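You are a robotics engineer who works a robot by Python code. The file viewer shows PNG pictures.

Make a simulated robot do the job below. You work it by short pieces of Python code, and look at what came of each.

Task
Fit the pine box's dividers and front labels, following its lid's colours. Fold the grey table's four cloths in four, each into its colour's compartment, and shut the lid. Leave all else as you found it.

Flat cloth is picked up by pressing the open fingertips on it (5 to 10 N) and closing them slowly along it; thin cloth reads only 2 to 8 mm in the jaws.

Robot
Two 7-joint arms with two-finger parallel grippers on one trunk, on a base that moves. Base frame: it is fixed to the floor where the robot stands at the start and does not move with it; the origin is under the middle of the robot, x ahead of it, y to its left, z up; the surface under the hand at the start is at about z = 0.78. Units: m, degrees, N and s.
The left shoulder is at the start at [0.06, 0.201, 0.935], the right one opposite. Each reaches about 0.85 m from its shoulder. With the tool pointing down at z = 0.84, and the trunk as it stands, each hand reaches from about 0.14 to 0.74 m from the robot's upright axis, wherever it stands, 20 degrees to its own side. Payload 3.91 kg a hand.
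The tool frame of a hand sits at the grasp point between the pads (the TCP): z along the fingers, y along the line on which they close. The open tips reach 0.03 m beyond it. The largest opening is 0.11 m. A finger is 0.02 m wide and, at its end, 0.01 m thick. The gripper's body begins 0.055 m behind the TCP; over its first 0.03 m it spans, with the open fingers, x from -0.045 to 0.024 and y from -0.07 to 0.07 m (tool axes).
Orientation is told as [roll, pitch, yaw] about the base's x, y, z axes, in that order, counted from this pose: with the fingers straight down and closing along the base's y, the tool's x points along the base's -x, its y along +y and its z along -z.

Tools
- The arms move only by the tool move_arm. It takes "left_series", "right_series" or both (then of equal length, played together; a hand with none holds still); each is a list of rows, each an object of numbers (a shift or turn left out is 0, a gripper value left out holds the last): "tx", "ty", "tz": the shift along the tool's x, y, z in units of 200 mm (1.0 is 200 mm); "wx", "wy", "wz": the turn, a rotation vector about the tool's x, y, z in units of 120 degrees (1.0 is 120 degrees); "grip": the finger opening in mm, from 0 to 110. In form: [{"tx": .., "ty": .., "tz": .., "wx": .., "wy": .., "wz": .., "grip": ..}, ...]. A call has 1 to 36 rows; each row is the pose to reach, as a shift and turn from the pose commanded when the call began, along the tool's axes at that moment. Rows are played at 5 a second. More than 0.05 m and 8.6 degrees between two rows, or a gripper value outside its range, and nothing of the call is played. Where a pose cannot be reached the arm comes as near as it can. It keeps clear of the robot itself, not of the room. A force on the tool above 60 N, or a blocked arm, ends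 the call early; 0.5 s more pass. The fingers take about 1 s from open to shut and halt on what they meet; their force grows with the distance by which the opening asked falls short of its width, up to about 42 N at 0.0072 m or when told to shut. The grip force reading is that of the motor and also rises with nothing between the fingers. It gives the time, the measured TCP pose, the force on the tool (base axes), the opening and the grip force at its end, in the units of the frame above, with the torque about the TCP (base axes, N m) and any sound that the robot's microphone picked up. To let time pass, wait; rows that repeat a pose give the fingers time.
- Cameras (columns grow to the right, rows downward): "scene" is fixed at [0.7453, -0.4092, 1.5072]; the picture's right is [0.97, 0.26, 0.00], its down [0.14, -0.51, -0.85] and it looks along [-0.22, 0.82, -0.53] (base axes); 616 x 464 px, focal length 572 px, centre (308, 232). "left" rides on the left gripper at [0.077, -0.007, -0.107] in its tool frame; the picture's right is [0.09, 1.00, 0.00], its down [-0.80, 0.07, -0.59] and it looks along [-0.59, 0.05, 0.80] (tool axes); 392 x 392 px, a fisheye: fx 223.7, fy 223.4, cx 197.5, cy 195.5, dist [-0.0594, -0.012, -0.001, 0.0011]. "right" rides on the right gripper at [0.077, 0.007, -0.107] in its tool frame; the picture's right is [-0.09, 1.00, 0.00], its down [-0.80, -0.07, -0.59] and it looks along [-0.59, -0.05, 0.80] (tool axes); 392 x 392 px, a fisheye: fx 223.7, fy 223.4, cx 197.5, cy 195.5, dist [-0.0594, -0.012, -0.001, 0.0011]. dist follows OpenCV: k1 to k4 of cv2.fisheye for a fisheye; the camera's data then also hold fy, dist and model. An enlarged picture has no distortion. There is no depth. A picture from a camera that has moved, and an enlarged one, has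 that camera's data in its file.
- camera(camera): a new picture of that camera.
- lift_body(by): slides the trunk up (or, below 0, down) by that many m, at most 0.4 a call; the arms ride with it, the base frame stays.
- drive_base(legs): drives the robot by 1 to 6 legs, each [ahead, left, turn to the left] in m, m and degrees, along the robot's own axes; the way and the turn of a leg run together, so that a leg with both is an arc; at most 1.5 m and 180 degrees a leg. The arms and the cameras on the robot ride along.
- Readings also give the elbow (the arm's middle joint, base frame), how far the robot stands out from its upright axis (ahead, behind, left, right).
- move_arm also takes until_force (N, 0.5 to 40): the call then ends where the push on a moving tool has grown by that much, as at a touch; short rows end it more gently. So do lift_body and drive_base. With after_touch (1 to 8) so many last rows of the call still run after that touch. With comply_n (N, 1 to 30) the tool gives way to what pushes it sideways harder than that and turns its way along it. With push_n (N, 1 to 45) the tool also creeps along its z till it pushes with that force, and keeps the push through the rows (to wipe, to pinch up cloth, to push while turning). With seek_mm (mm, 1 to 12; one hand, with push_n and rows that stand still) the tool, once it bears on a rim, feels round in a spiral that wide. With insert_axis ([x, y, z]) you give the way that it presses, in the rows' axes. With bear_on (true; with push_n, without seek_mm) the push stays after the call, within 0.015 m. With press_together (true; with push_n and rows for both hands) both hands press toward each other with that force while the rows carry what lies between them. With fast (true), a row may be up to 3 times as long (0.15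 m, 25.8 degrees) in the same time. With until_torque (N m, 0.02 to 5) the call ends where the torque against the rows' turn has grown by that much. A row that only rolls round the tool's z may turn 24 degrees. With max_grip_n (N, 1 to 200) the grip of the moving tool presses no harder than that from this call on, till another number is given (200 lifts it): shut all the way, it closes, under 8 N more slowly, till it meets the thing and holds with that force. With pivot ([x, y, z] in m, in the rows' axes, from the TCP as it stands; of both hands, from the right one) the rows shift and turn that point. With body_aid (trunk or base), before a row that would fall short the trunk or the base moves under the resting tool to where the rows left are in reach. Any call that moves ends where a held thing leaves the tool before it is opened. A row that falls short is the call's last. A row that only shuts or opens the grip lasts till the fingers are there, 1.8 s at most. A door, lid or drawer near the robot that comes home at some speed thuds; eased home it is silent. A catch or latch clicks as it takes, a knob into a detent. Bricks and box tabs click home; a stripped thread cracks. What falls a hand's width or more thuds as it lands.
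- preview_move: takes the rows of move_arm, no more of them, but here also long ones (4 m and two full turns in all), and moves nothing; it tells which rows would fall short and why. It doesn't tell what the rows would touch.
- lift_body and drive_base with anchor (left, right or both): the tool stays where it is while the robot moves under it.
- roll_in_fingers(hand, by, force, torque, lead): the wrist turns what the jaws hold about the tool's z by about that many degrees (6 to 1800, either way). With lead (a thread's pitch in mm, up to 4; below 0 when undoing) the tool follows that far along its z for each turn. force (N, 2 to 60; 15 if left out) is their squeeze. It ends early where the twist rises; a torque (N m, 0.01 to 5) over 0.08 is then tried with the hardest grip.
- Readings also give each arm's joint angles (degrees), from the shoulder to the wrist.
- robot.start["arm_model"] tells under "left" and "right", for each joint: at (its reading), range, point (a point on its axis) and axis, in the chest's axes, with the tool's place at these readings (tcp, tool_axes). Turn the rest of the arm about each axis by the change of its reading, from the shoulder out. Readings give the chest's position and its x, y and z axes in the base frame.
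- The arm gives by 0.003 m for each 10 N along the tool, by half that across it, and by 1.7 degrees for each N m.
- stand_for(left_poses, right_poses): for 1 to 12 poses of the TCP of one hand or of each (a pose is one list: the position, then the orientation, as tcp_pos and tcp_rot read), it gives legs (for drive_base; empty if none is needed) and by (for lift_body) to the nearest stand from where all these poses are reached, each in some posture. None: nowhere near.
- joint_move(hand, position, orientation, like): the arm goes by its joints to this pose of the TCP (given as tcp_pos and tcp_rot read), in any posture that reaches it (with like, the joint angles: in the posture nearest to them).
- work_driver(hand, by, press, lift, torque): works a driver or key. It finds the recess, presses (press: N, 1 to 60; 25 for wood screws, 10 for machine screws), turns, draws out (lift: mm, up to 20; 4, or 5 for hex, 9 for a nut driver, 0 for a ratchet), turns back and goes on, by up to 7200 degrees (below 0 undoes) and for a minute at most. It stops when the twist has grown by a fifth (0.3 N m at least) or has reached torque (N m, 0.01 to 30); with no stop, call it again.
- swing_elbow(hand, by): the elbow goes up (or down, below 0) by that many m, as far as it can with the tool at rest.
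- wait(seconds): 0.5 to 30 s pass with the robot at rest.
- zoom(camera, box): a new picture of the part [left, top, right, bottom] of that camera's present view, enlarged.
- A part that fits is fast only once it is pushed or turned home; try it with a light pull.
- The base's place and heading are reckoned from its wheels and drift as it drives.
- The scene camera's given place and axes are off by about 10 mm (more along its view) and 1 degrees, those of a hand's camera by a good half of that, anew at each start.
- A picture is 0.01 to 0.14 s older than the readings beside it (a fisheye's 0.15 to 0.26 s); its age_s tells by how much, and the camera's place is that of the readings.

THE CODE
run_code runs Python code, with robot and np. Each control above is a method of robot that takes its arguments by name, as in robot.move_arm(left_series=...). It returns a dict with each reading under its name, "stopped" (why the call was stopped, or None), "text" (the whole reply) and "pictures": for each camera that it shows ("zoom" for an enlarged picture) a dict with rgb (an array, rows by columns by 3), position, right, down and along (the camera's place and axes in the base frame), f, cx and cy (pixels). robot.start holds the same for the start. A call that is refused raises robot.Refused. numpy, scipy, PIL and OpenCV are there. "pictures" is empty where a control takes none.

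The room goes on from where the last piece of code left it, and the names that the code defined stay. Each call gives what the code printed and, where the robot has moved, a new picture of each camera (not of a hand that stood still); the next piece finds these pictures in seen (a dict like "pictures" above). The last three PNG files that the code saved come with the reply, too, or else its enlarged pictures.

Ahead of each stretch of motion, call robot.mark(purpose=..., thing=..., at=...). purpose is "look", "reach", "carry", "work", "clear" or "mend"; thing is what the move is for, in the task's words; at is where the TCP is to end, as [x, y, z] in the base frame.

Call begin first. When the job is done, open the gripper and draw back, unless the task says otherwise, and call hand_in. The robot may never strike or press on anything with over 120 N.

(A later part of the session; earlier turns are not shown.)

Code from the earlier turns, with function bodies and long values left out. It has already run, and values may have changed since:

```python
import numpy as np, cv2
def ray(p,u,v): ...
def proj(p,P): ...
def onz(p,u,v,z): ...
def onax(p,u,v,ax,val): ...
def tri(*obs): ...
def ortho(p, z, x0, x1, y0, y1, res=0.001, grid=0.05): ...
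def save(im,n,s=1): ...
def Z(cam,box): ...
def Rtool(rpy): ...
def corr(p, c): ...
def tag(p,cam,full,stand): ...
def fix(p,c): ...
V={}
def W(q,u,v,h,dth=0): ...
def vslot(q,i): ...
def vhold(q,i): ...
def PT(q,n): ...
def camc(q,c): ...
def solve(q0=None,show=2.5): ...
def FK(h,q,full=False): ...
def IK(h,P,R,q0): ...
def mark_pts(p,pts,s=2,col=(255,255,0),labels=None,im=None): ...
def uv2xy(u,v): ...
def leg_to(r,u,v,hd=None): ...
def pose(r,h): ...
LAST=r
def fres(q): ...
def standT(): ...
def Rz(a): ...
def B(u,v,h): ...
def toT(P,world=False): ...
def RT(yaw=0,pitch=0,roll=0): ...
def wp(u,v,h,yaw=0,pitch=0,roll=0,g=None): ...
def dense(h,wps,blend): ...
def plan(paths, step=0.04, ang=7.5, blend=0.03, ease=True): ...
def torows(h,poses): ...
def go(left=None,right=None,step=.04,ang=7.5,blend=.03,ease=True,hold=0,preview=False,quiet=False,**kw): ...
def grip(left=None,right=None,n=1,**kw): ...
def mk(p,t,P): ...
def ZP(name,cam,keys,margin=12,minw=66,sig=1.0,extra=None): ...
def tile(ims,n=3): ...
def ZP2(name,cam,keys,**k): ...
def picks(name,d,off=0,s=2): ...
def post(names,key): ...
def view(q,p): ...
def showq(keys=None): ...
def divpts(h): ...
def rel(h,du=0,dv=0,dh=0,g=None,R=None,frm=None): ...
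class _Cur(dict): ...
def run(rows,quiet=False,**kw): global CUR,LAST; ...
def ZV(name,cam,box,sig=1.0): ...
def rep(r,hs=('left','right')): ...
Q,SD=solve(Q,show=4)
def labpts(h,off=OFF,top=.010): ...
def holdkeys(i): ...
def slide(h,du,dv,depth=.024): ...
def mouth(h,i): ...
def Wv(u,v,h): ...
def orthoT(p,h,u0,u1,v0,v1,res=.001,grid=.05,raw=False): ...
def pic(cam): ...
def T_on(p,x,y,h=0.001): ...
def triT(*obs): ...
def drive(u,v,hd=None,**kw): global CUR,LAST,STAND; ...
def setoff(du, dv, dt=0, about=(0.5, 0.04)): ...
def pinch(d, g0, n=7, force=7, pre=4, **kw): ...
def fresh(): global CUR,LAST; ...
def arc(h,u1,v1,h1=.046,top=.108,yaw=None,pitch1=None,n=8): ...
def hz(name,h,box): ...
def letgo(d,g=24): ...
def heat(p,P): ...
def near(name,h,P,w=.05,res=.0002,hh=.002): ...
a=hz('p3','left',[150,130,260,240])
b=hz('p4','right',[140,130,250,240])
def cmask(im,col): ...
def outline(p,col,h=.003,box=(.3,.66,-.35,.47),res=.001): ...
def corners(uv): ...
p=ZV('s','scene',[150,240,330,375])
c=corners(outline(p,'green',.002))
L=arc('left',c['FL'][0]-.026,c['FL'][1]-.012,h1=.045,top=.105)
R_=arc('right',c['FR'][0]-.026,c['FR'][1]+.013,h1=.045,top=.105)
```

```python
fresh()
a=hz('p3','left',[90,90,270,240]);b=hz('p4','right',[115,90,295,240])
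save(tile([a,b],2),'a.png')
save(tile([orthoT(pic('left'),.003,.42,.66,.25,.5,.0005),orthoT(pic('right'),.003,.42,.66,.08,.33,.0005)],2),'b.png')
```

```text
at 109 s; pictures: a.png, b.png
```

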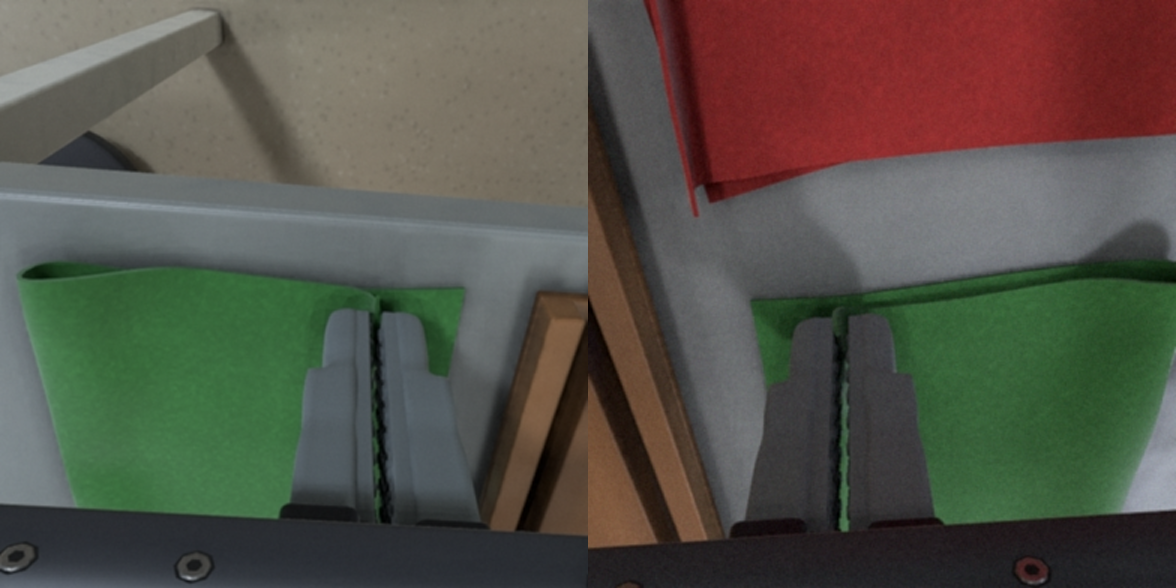

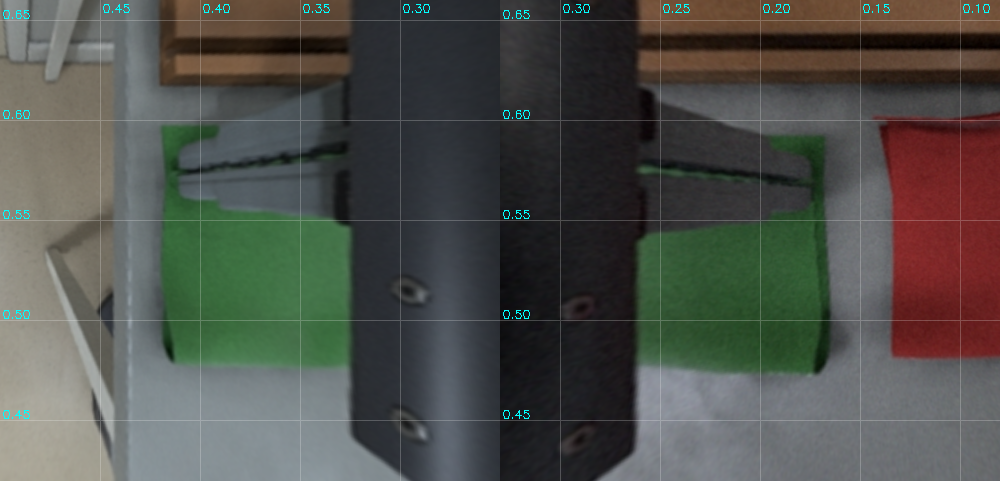

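```python
def strokeoff(d,g=10,dh=-.002,up=.06):
    rows={}
    for h,(du,dv) in d.items():
        rows[h]=torows(h,[rel(h,g=g),rel(h,0,0,dh,g=g)]+[rel(h,du*k,dv*k,dh,g=g) for k in(.3,.65,1,1)]+[rel(h,du,dv,.015,g=g),rel(h,du*.8,dv*.8,.04,g=g),rel(h,du*.5,dv*.5,up,g=g)])
    return run(rows)
mk('work','green cloth',B(.595,.405,.04));r=strokeoff({'left':(.022,0),'right':(.024,0)})
```

```text
left t=116.2 uvh [0.584  0.4059 0.1031] rpy [ -0.1   0.1 -90.1] F [ 2.6  1.2 -1.2] gap 0.0101 gf 0.1 q [25, 48, 10, 80, -35, 52, -87]
right t=116.2 uvh [0.5786 0.1796 0.1031] rpy [ 0.1 -0.2 90.1] F [0.5 0.8 0.7] gap 0.0105 gf 0.1 q [-28, 78, 14, 55, -34, 64, -39]
at 116 s; pictures: scene, right, left
```

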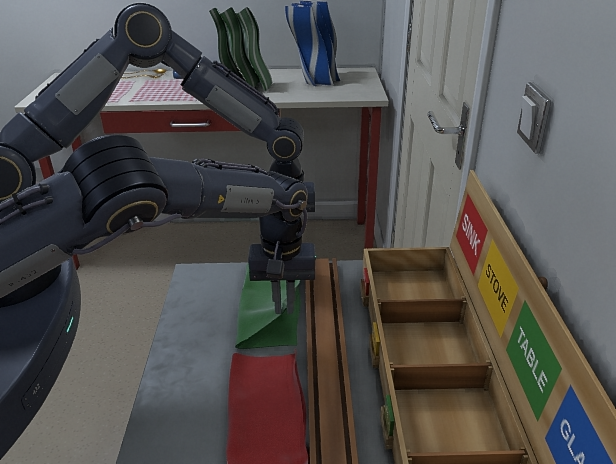

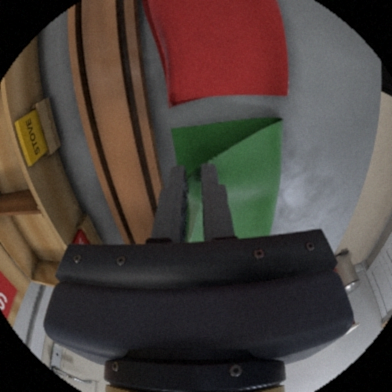

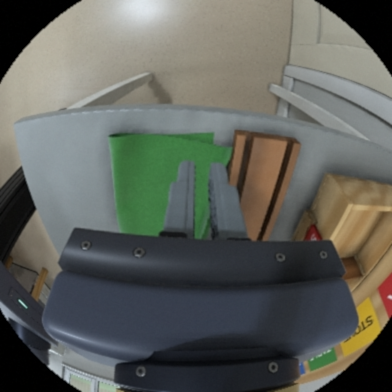

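```python
fresh()
a=hz('p3','left',[90,70,270,240]);b=hz('p4','right',[115,70,295,240]);c=ZV('p5','scene',[190,250,350,370])['rgb']
save(tile([a,b,c],3),'a.png')
```

```text
at 116 s; pictures: a.png
```

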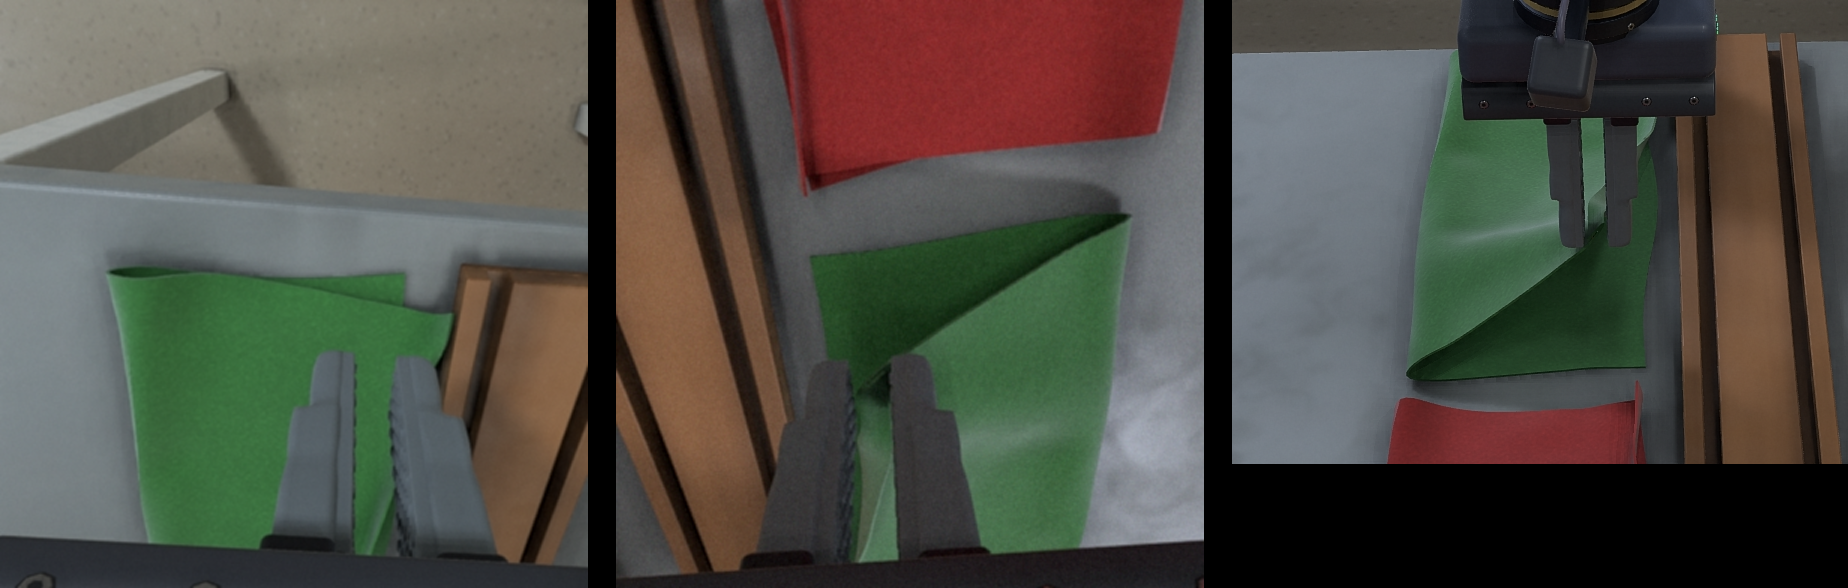

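```python
a=hz('p3','right',[158,150,225,217]);b=hz('p4','left',[175,115,255,195]);c=ZV('p5','scene',[235,275,335,352])['rgb']
save(tile([a,b,c],3),'a.png')
save(tile([orthoT(pic('left'),.005,.42,.66,.25,.5,.0005),orthoT(pic('right'),.003,.42,.66,.08,.33,.0005)],2),'b.png')
```

```text
at 116 s; pictures: a.png, b.png
```

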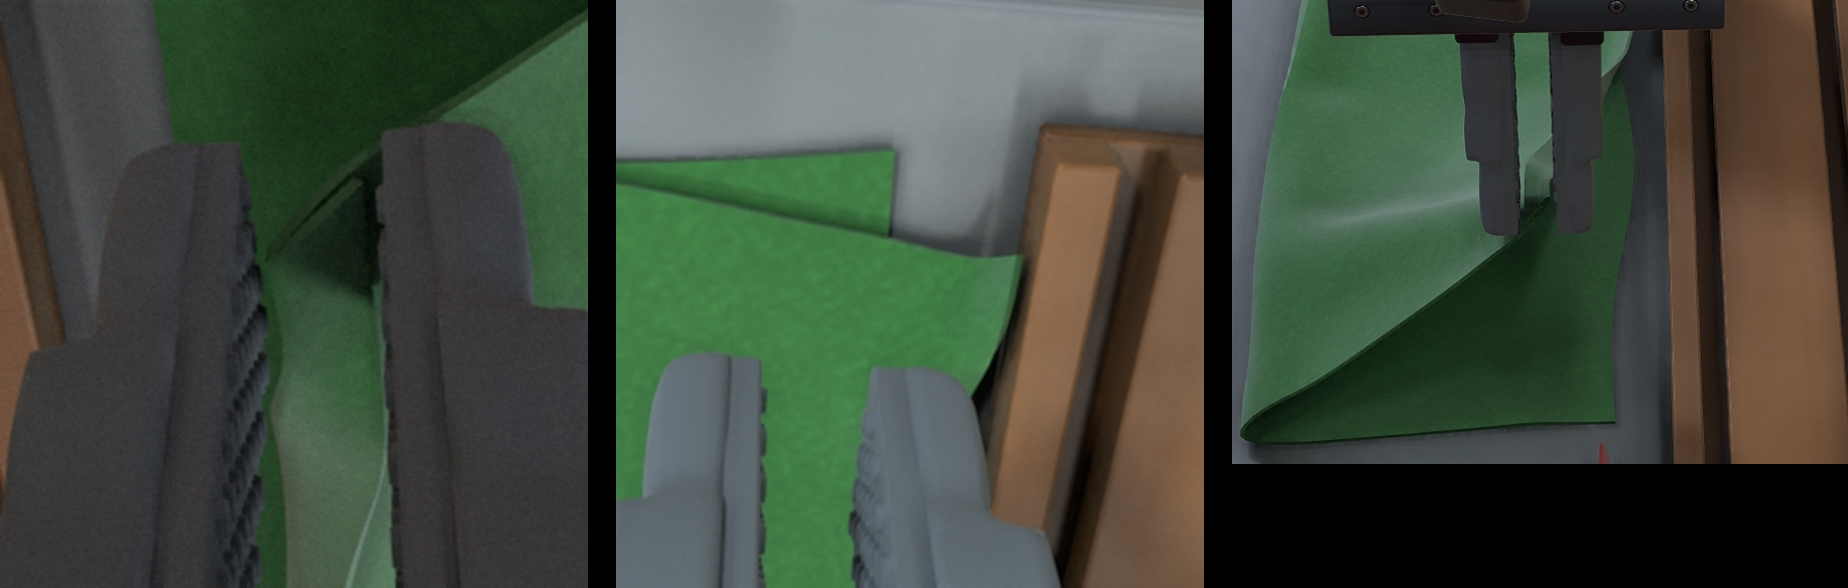

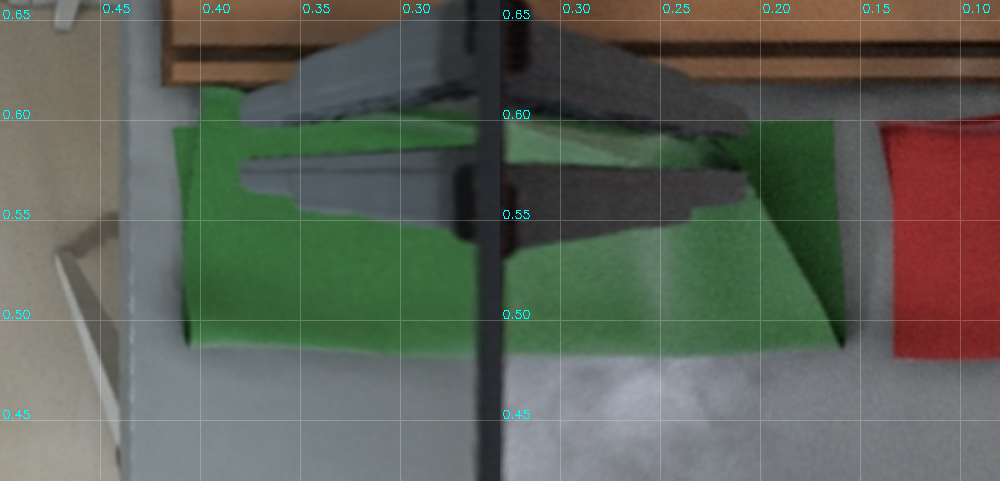

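```python
mk('mend','green cloth',B(.59,.18,.05))
r=drive(.17,.05,anchor='both')
def tipwp(u,v,h,yaw=0,pitch=0,roll=0,g=None):
    R=RT(yaw,pitch,roll);return (B(u,v,h)-R[:,2]*.03,R,g)
R_=[tipwp(.583,.180,.045,90,0,15,g=10),tipwp(.586,.180,.020,90,0,32,g=10)]
go(right=R_,preview=True)
```

```text
left t=119.5 uvh [0.5821 0.4068 0.1037] rpy [ -0.2   0.1 -89.9] F [ 2.6  1.4 -0.9] gap 0.0101 gf 0.1 q [28, 34, 7, 107, -39, 37, -82]
right t=119.5 uvh [0.5779 0.1802 0.1027] rpy [ 0.1 -0.2 90.3] F [0.3 0.4 1. ] gap 0.0105 gf 0.2 q [-33, 66, 13, 85, -37, 49, -22]
base [0.171 0.051] 16.0
6 rows: every row is in reach
at 120 s; pictures: scene
```

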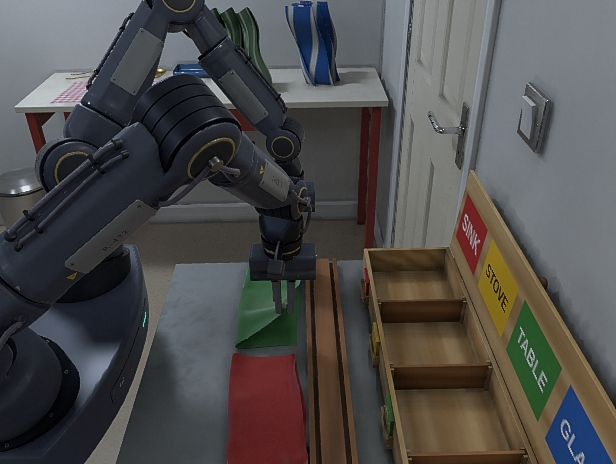

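```python
fresh()
o=orthoT(pic('left'),.018,.55,.72,.33,.48,.0005,0);o0=orthoT(V['p4'],.018,.55,.72,.33,.48,.0005,0)
g=lambda a:cv2.cvtColor(a,cv2.COLOR_RGB2GRAY).astype(np.float32)
t=g(o0)[150:230,90:180];m=cv2.matchTemplate(g(o),t,cv2.TM_CCOEFF_NORMED);_,mv,_,ml=cv2.minMaxLoc(m);print(mv,(ml[1]-150)*.0005,(ml[0]-90)*.0005)
save(tile([o0,o],2),'a.png')
if mv>.8: setoff((ml[1]-150)*.0005,(ml[0]-90)*.0005)
R_=[tipwp(.583,.180,.045,90,0,15,g=10),tipwp(.586,.180,.020,90,0,32,g=10)]
go(right=R_,step=.02,blend=.01)
mk('clear','green cloth',B(.63,.18,.10))
R_=[tipwp(.586,.180,.021,90,0,32,g=28)]
run({'right':torows('right',R_)},quiet=True)
go(right=[tipwp(.60,.18,.038,90,0,32,g=28),tipwp(.615,.18,.075,90,0,25,g=28)],step=.02,blend=.01)
```

```text
0.6037233471870422 0.0115 0.055
right t=121.0 uvh [0.6024 0.1797 0.0454] rpy [32.  -0.2 90.2] F [0.2 0.4 1.3] gap 0.0105 gf 0.1 q [-21, 89, 22, 49, -22, 82, -45]
right t=123.1 uvh [0.628  0.18   0.1028] rpy [24.9  0.2 90.1] F [0.4 0.6 1. ] gap 0.0283 gf 0.0 q [-23, 82, 21, 51, -23, 83, -43]
at 123 s; pictures: scene, right, a.png
```

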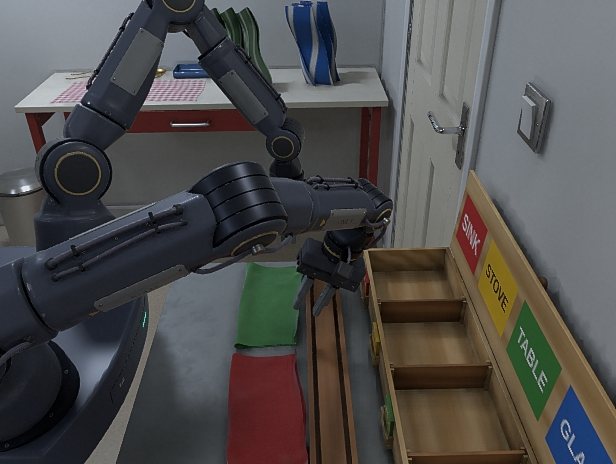

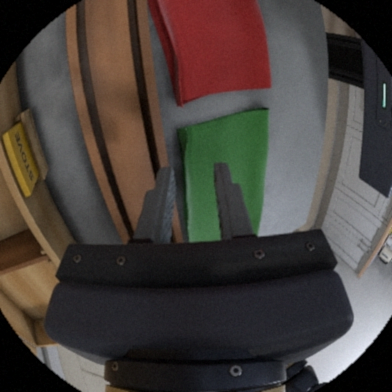

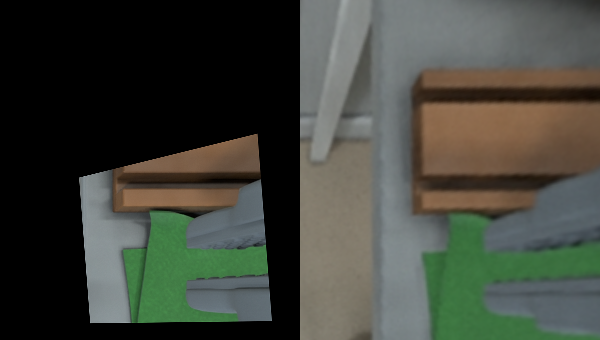

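```python
fresh()
a=hz('p3','left',[90,70,270,240]);b=hz('p4','right',[115,60,295,240]);c=ZV('p5','scene',[190,250,400,408])['rgb']
save(tile([a,b,c],3),'a.png')
save(tile([orthoT(pic('left'),.005,.42,.66,.25,.5,.0005),orthoT(pic('right'),.005,.42,.66,.05,.30,.0005)],2),'b.png')
```

```text
at 123 s; pictures: a.png, b.png
```

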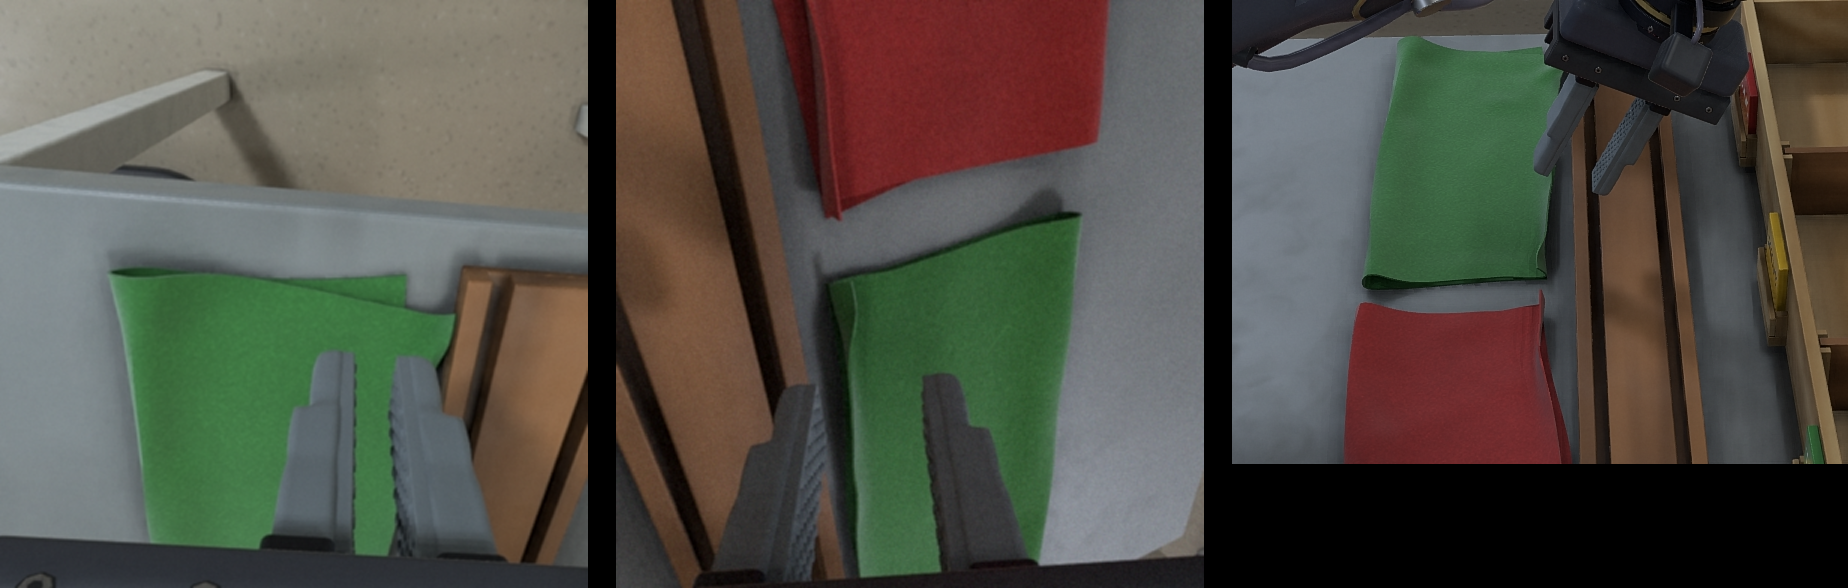

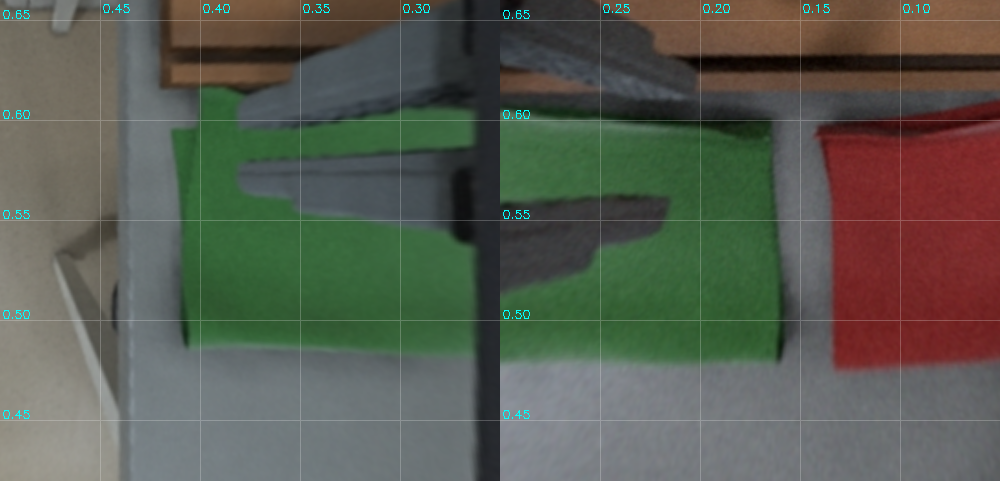

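```python
setoff(.001,0)
L=[wp(.57,.45,.13,-90,g=20),wp(.55,.48,.15,-90,g=44)];R_=[wp(.57,.24,.11,45,g=40),wp(.542,.2855,.075,-1.5,g=44)]
go(L,R_,preview=True)
mk('reach','green cloth',B(.542,.2855,.036));r=go(L,R_,blend=.03)
```

```text
15 rows: every row is in reach
left t=127.1 uvh [0.55   0.4796 0.1502] rpy [  0.2   0.2 -89.9] F [ 2.5  1.5 -0.9] gap 0.0441 gf 0.1 q [41, 24, 10, 106, -32, 43, -99]
right t=127.1 uvh [0.5413 0.2855 0.0743] rpy [-0.2  0.  -1.4] F [0.4 0.2 0. ] gap 0.0434 gf 0.0 q [-55, 78, -5, 68, -9, 50, 62]
at 127 s; pictures: scene, right, left
```

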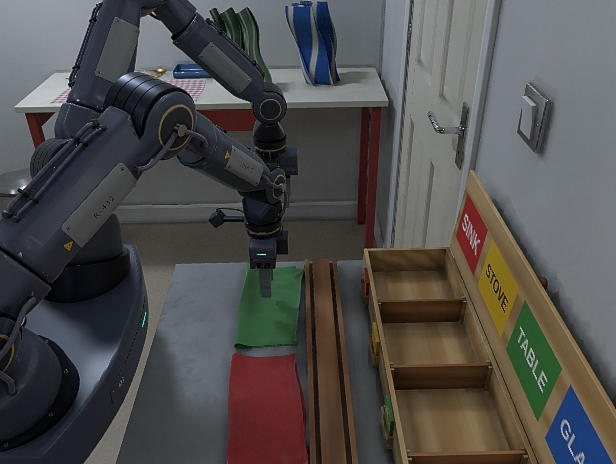

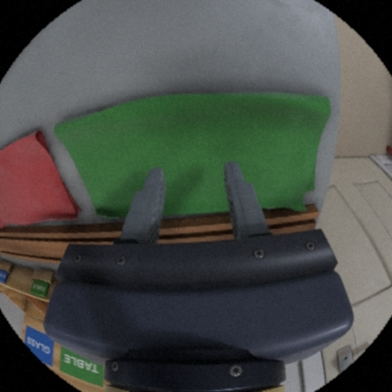

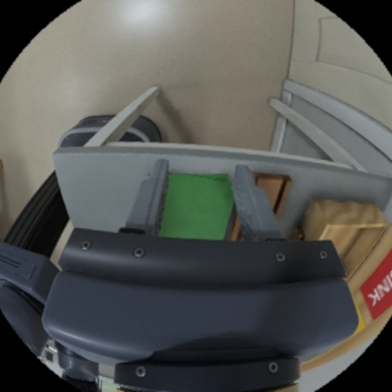

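```python
fresh()
save(tile([orthoT(pic(c),.004,.44,.66,.13,.44,.0006) for c in('left','right','scene')],3),'b.png')
```

```text
at 127 s; pictures: b.png
```

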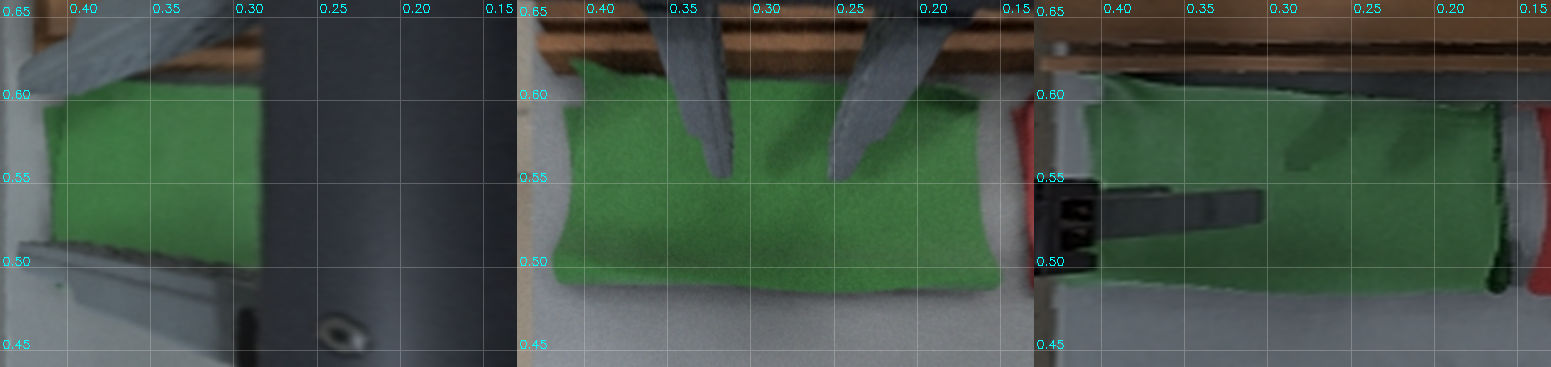

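```python
r=go(right=[wp(.545,.285,.0385,-1.5,g=44)],step=.025)
mk('work','green cloth',B(.545,.285,.035));r=pinch({'right':(0,0)},44,n=9,force=8,pre=3)
a=hz('p3','right',[60,70,330,240]);b=hz('p4','left',[160,160,250,240]);c=ZV('p5','scene',[210,255,330,345])['rgb']
save(tile([a,b,c],3),'a.png')
```

```text
right t=127.9 uvh [0.5454 0.2846 0.0386] rpy [ 0.2  0.2 -1.4] F [0.4 0.6 0. ] gap 0.0434 gf 0.1 q [-54, 83, -5, 67, -9, 47, 61]
right t=132.9 uvh [0.5455 0.2859 0.0344] rpy [ 0.4 -0.2 -1.5] F [-0.7  0.7  7.8] gap 0.0032 gf 25.5 q [-54, 83, -6, 67, -9, 46, 61]
at 133 s; pictures: scene, right, a.png
```

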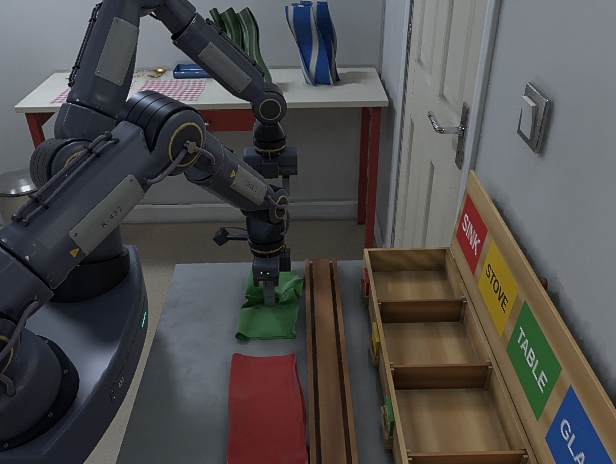

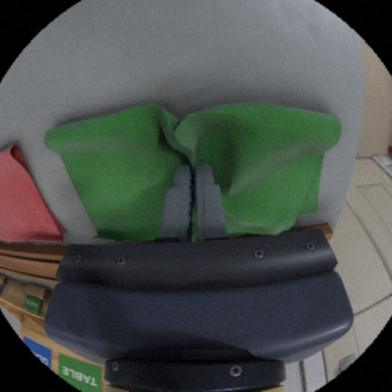

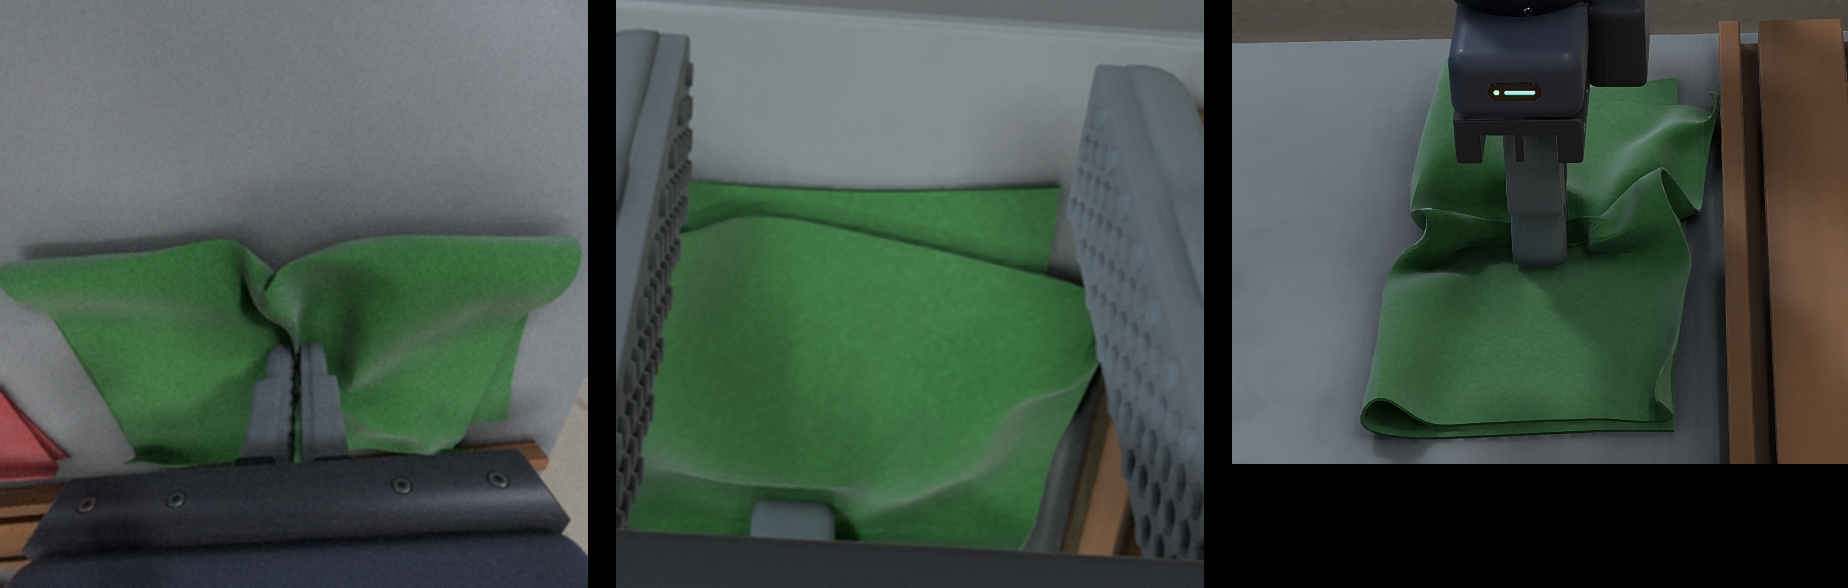

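```python
fresh()
ZV('p4','left',[150,160,260,240])
save(tile([orthoT(p,.003,.44,.66,.13,.44,.0006,.02) for p in(V['p4'],pic('right'),V['p5'])],3),'b.png')
```

```text
at 133 s; pictures: b.png
```

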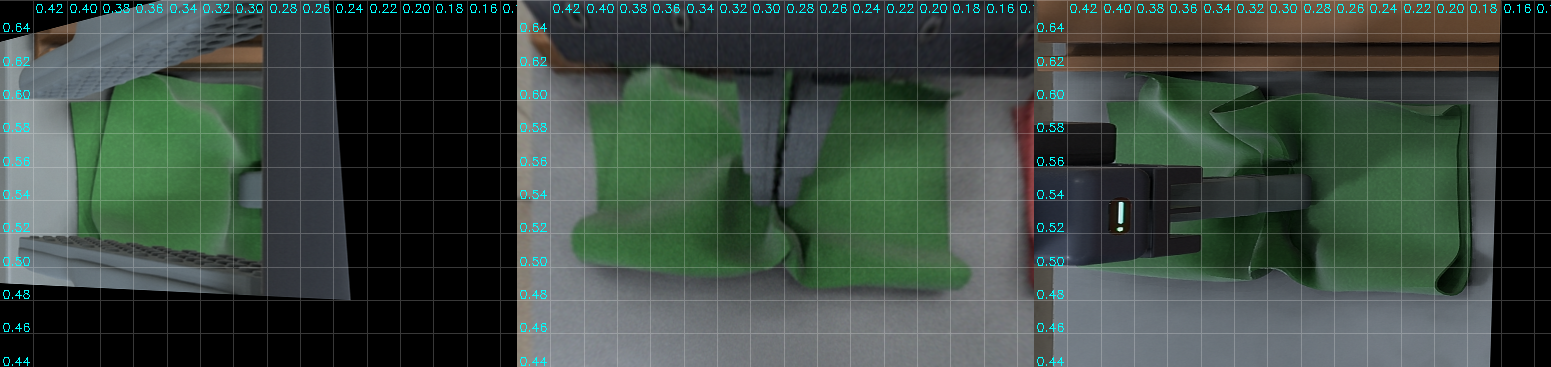

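```python
R_=[wp(.545,.286,.16,-1.5),wp(.56,.25,.215,-1),wp(.62,.14,.225,0)]
mk('carry','green cloth',B(.83,-.06,.05));r=go(right=R_,step=.025,blend=.03)
```

```text
right t=136.4 uvh [0.621  0.1401 0.2216] rpy [-0.5  0.4 -0.1] F [0.3 0.6 0. ] gap 0.0032 gf 25.6 q [-43, 53, -7, 80, -11, 61, 45]
at 136 s; pictures: scene, right
```

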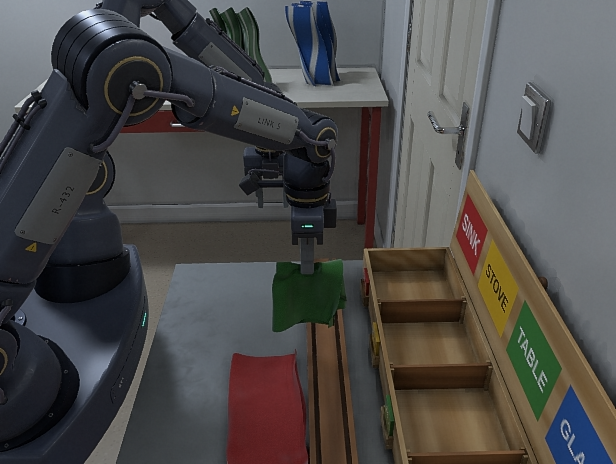

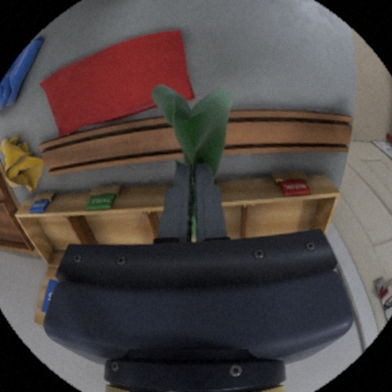

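```python
fresh()
def zat(name,cam,P,w):
    p=view(Q,pic(cam));c=proj(p,Wv(*P));d=np.linalg.norm(Wv(*P)-p['position']);Hh,Ww=p['rgb'].shape[:2]
    s=min(max(Hh/12,w/d*p['f']),Hh/2);sx=s*Ww/Hh;c=np.clip(c,[sx,s],[Ww-sx,Hh-s])
    im=ZV(name,cam,[c[0]-sx,c[1]-s,c[0]+sx,c[1]+s])['rgb']
    return im if cam=='scene' else cv2.resize(im,(464,464),interpolation=cv2.INTER_CUBIC)
P=(.62,.14,.14)
save(tile([zat('p3','right',P,.11),zat('p4','left',P,.11),zat('p5','scene',P,.11)],3),'a.png')
```

```text
at 137 s; pictures: a.png
```

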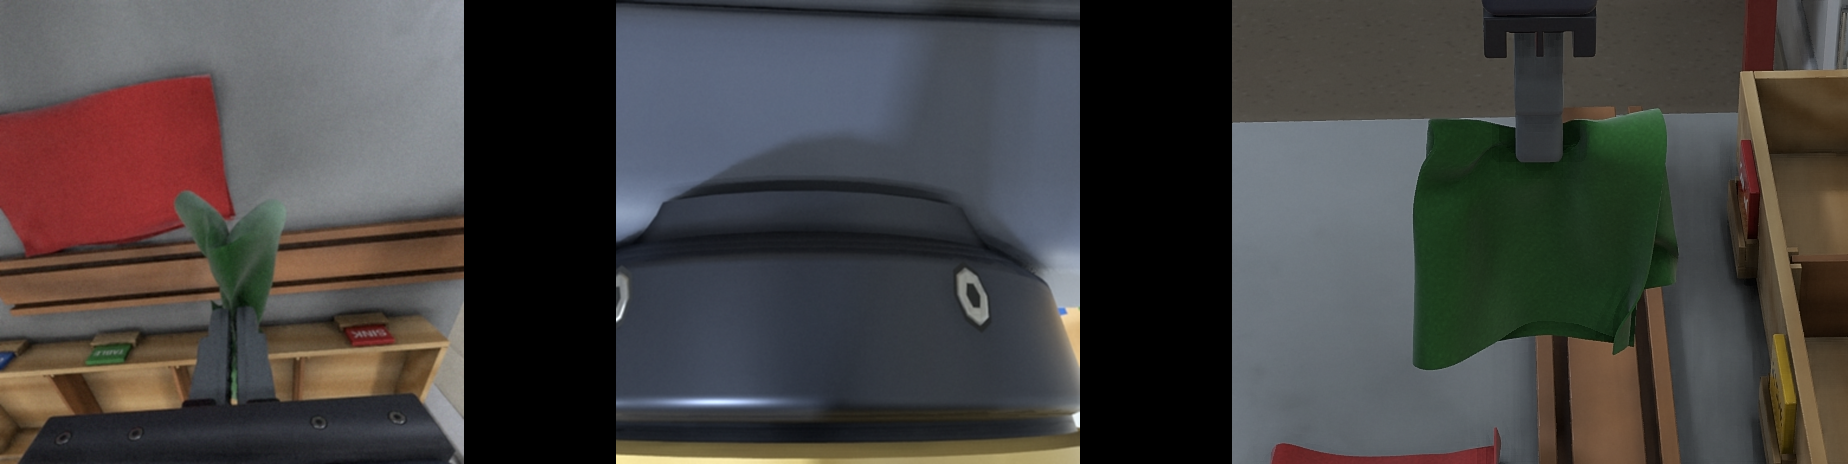

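```python
UC=Q['uF']+Q['D']/2
def laypath(vw,s,u=UC,end=.118,yaw=0):
    # vw: face of the wall that the cloth trails over; s=-1 lays toward the right
    f=lambda d,h,t:tipwp(u,vw+s*d,h,yaw,0,-s*t)
    return [tipwp(u-.03,vw-s*.05,.19,yaw,0,-s*12),f(-.025,.172,15),f(.025,.147,17),f(.068,.115,20),f(.096,.082,23),f(.110,.052,26),f(end,.029,28)]
R_=laypath(vslot(Q,2)-.0025,-1)
go(right=R_,preview=True,step=.025,blend=.01)
r=go(right=R_,step=.025,blend=.01)
```

```text
20 rows: every row is in reach
right t=141.0 uvh [ 0.8329 -0.0888  0.0548] rpy [28.2 -0.3  0.4] F [-0.   0.6  0.3] gap 0.0032 gf 25.5 q [8, 77, 7, 42, 2, 62, -8]
at 141 s; pictures: scene, right
```

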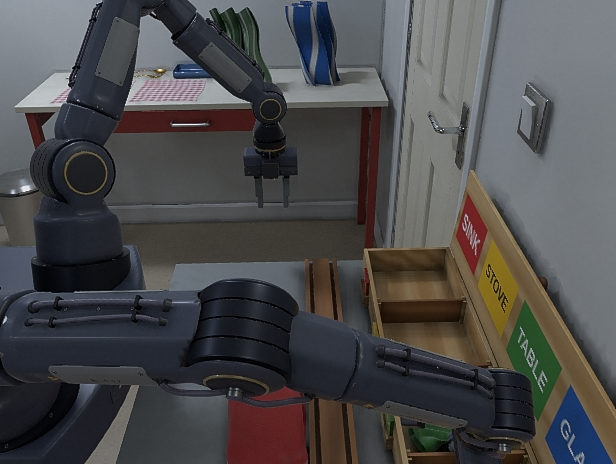

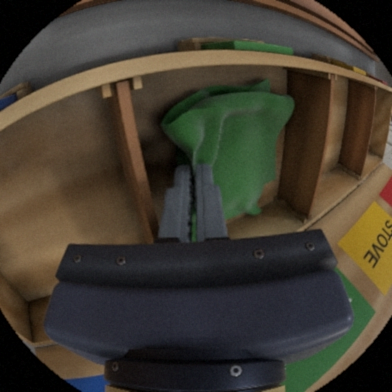

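```python
fresh()
P=(UC,-.03,.02)
save(tile([zat('p3','right',P,.11),zat('p5','scene',P,.11)],2),'a.png')
```

```text
at 141 s; pictures: a.png
```

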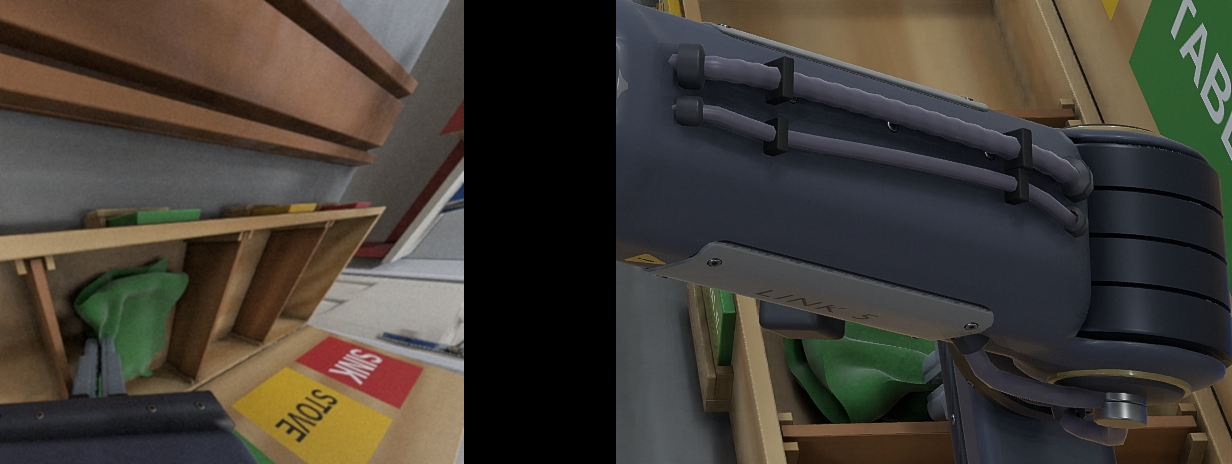

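```python
def unlay(h,s,g=30,then=None,other=None):
    P,R=pose(LAST,h);y=R[:,1]*(-s)*np.sign((R[:,1]@Rz(Q['th']))[1])
    run({h:torows(h,[(P+y*(g/1000-.003)/2*k,R,3+(g-3)*k) for k in(.35,.7,1,1)])},quiet=True)
    P,R=pose(LAST,h)
    return [(P-R[:,2]*.03,R,g),(P-R[:,2]*.075,R,g)]
mk('clear','green cloth',B(.8,-.12,.15))
R_=unlay('right',-1)
R_+=[wp(.80,-.10,.17,0,0,12,g=30)]
r=go(right=R_,step=.03,blend=.01)
```

```text
right t=143.7 uvh [ 0.7997 -0.1013  0.1703] rpy [12.4 -0.1 -0.3] F [ 0.4  0.5 -0.2] gap 0.0301 gf 0.0 q [-3, 58, -2, 58, -6, 64, 5]
at 144 s; pictures: scene, right
```

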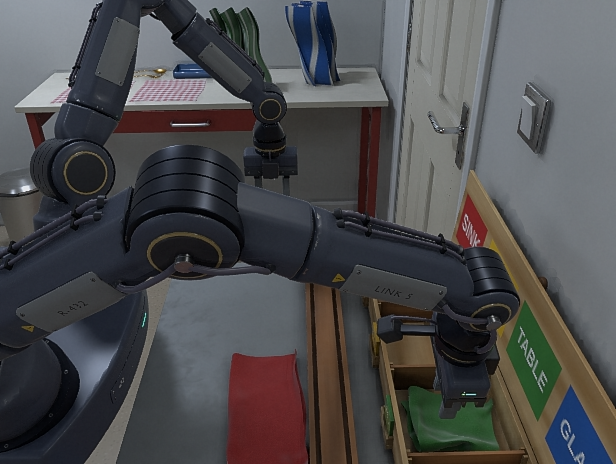

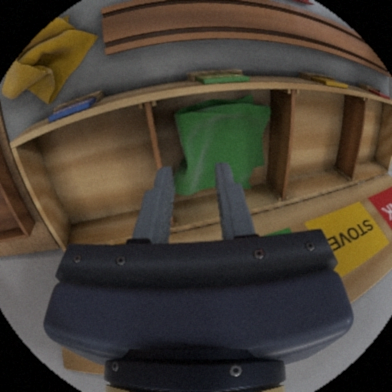

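```python
fresh()
a=hz('p3','right',[150,50,300,200])
save(tile([a,orthoT(pic('right'),.018,.72,.94,-.15,.08,.0004,.02)],2),'a.png')
```

```text
at 144 s; pictures: a.png
```

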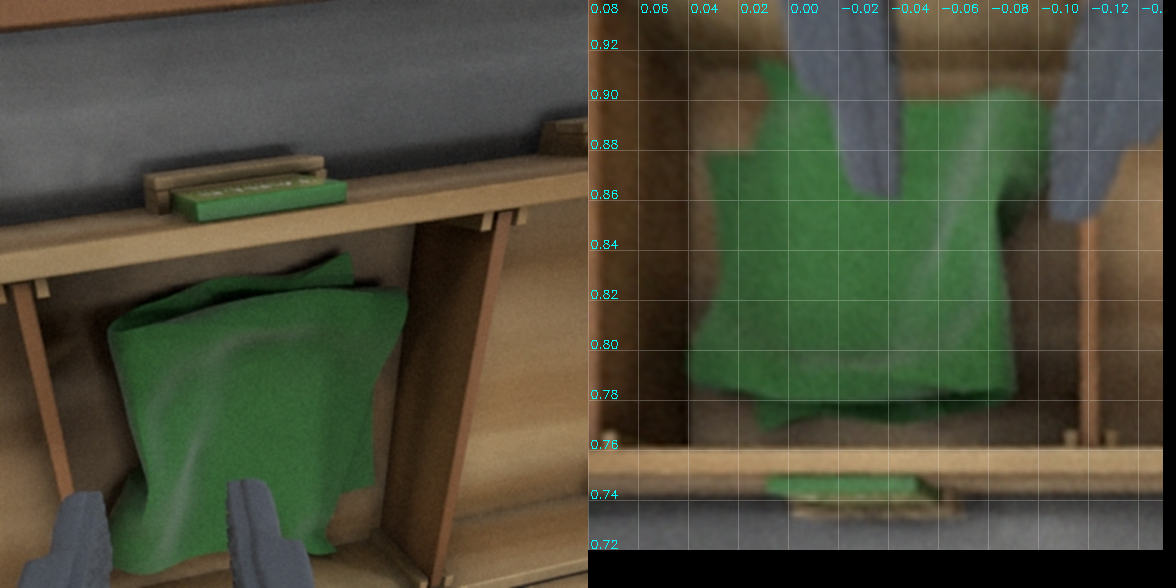

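```python
R_=[wp(.74,-.17,.19,0,g=30),wp(.66,-.23,.2,0,g=30),wp(.62,-.25,.2,0,g=30)]
L=[wp(.56,.30,.13,-45,g=10),wp(.572,.135,.075,-5,g=0),wp(.574,.129,.038,0,g=0)]
mk('reach','red cloth',B(.574,.129,.038));r=go(L,R_,blend=.02,max_grip_n=10)
L=[wp(.601,.127,.0375,0),wp(.602,.07,.038,0),wp(.59,.05,.06,0,g=10),wp(.552,.012,.08,4,g=44)]
mk('work','red cloth',L[-1][0]);r=go(L,step=.018,blend=.006,max_grip_n=30)
```

```text
left t=147.6 uvh [0.5737 0.1292 0.0386] rpy [ 0.   0.  -0.1] F [-0.6  0.3 -0.1] gap 0.0 gf 7.4 q [-26, 58, -14, 110, -22, 20, 38]
right t=147.6 uvh [ 0.6206 -0.2495  0.2009] rpy [-0.1  0.4  0.1] F [0.5 0.5 0.2] gap 0.0301 gf 0.0 q [-1, 27, -13, 102, -19, 50, 2]
left t=150.5 uvh [0.5525 0.0116 0.0804] rpy [-0.3  0.2  4.3] F [-0.4  0.3 -0.3] gap 0.0437 gf 0.0 q [-41, 59, -10, 104, -15, 30, 52]
at 150 s; pictures: scene, right, left
```

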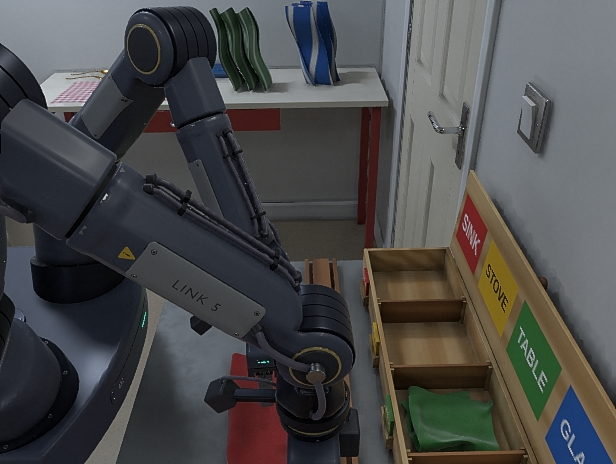

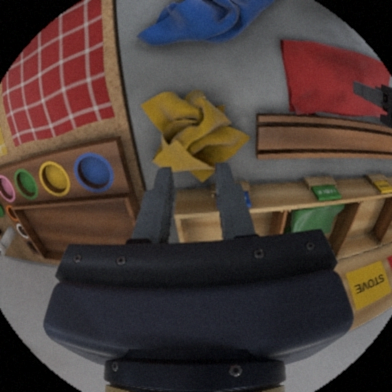

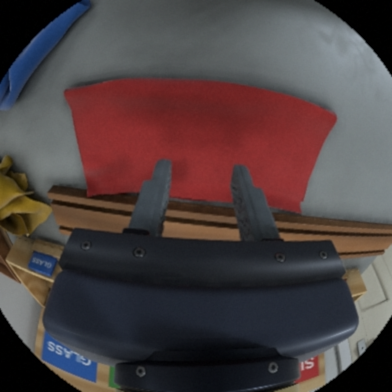

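```python
fresh()
save(tile([orthoT(pic(c),.004,.44,.66,-.15,.18,.0006,.02) for c in('left','right','scene')],3),'b.png')
save(zat('p5','scene',(UC,-.02,.02),.09),'a.png')
```

```text
at 150 s; pictures: b.png, a.png
```

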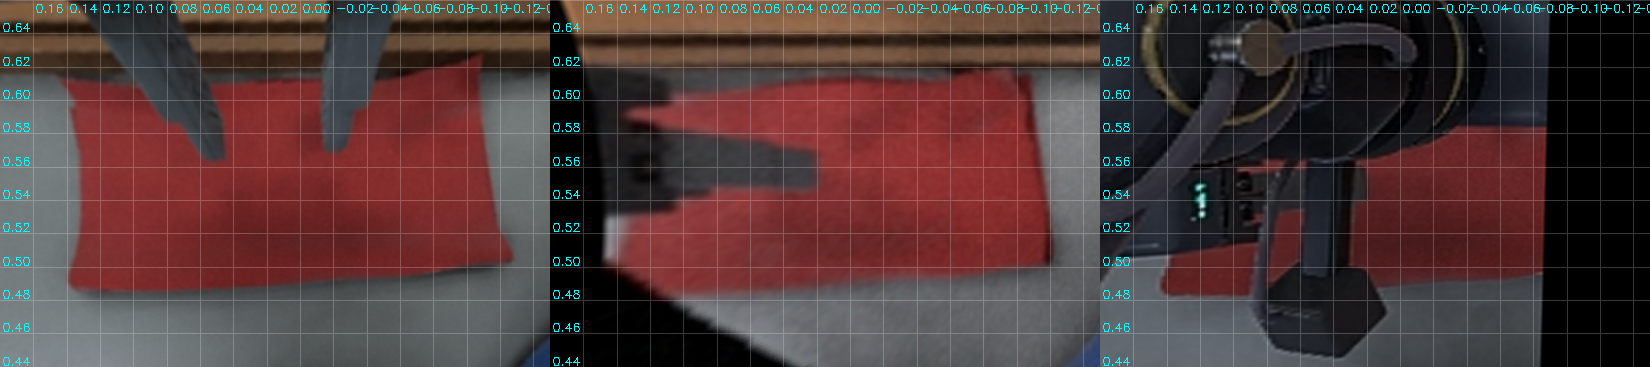

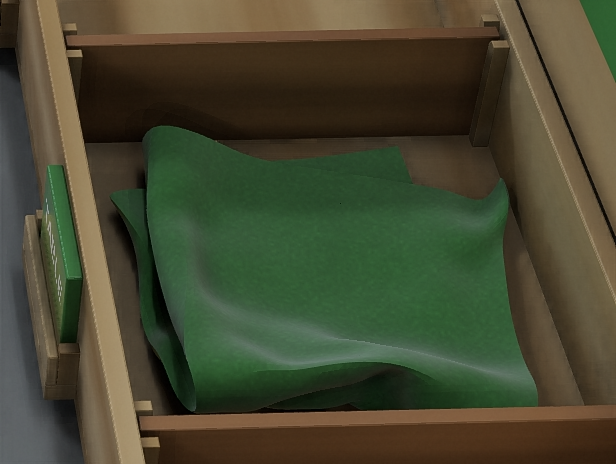

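```python
r=go(left=[wp(.551,.009,.0385,3.5,g=44)],step=.025)
mk('work','red cloth',B(.551,.009,.035));r=pinch({'left':(0,0)},44,n=9,force=8,pre=3)
```

```text
left t=151.8 uvh [0.5512 0.0086 0.0383] rpy [0.3 0.3 3.7] F [-0.3  0.1 -0.1] gap 0.0437 gf 0.0 q [-41, 66, -11, 102, -15, 26, 53]
left t=155.3 uvh [0.5514 0.0083 0.0338] rpy [-0.2 -0.1  3.7] F [-1.3 -1.1  9.8] gap 0.0032 gf 26.1 q [-40, 66, -11, 102, -15, 24, 53]
at 155 s; pictures: scene, left
```

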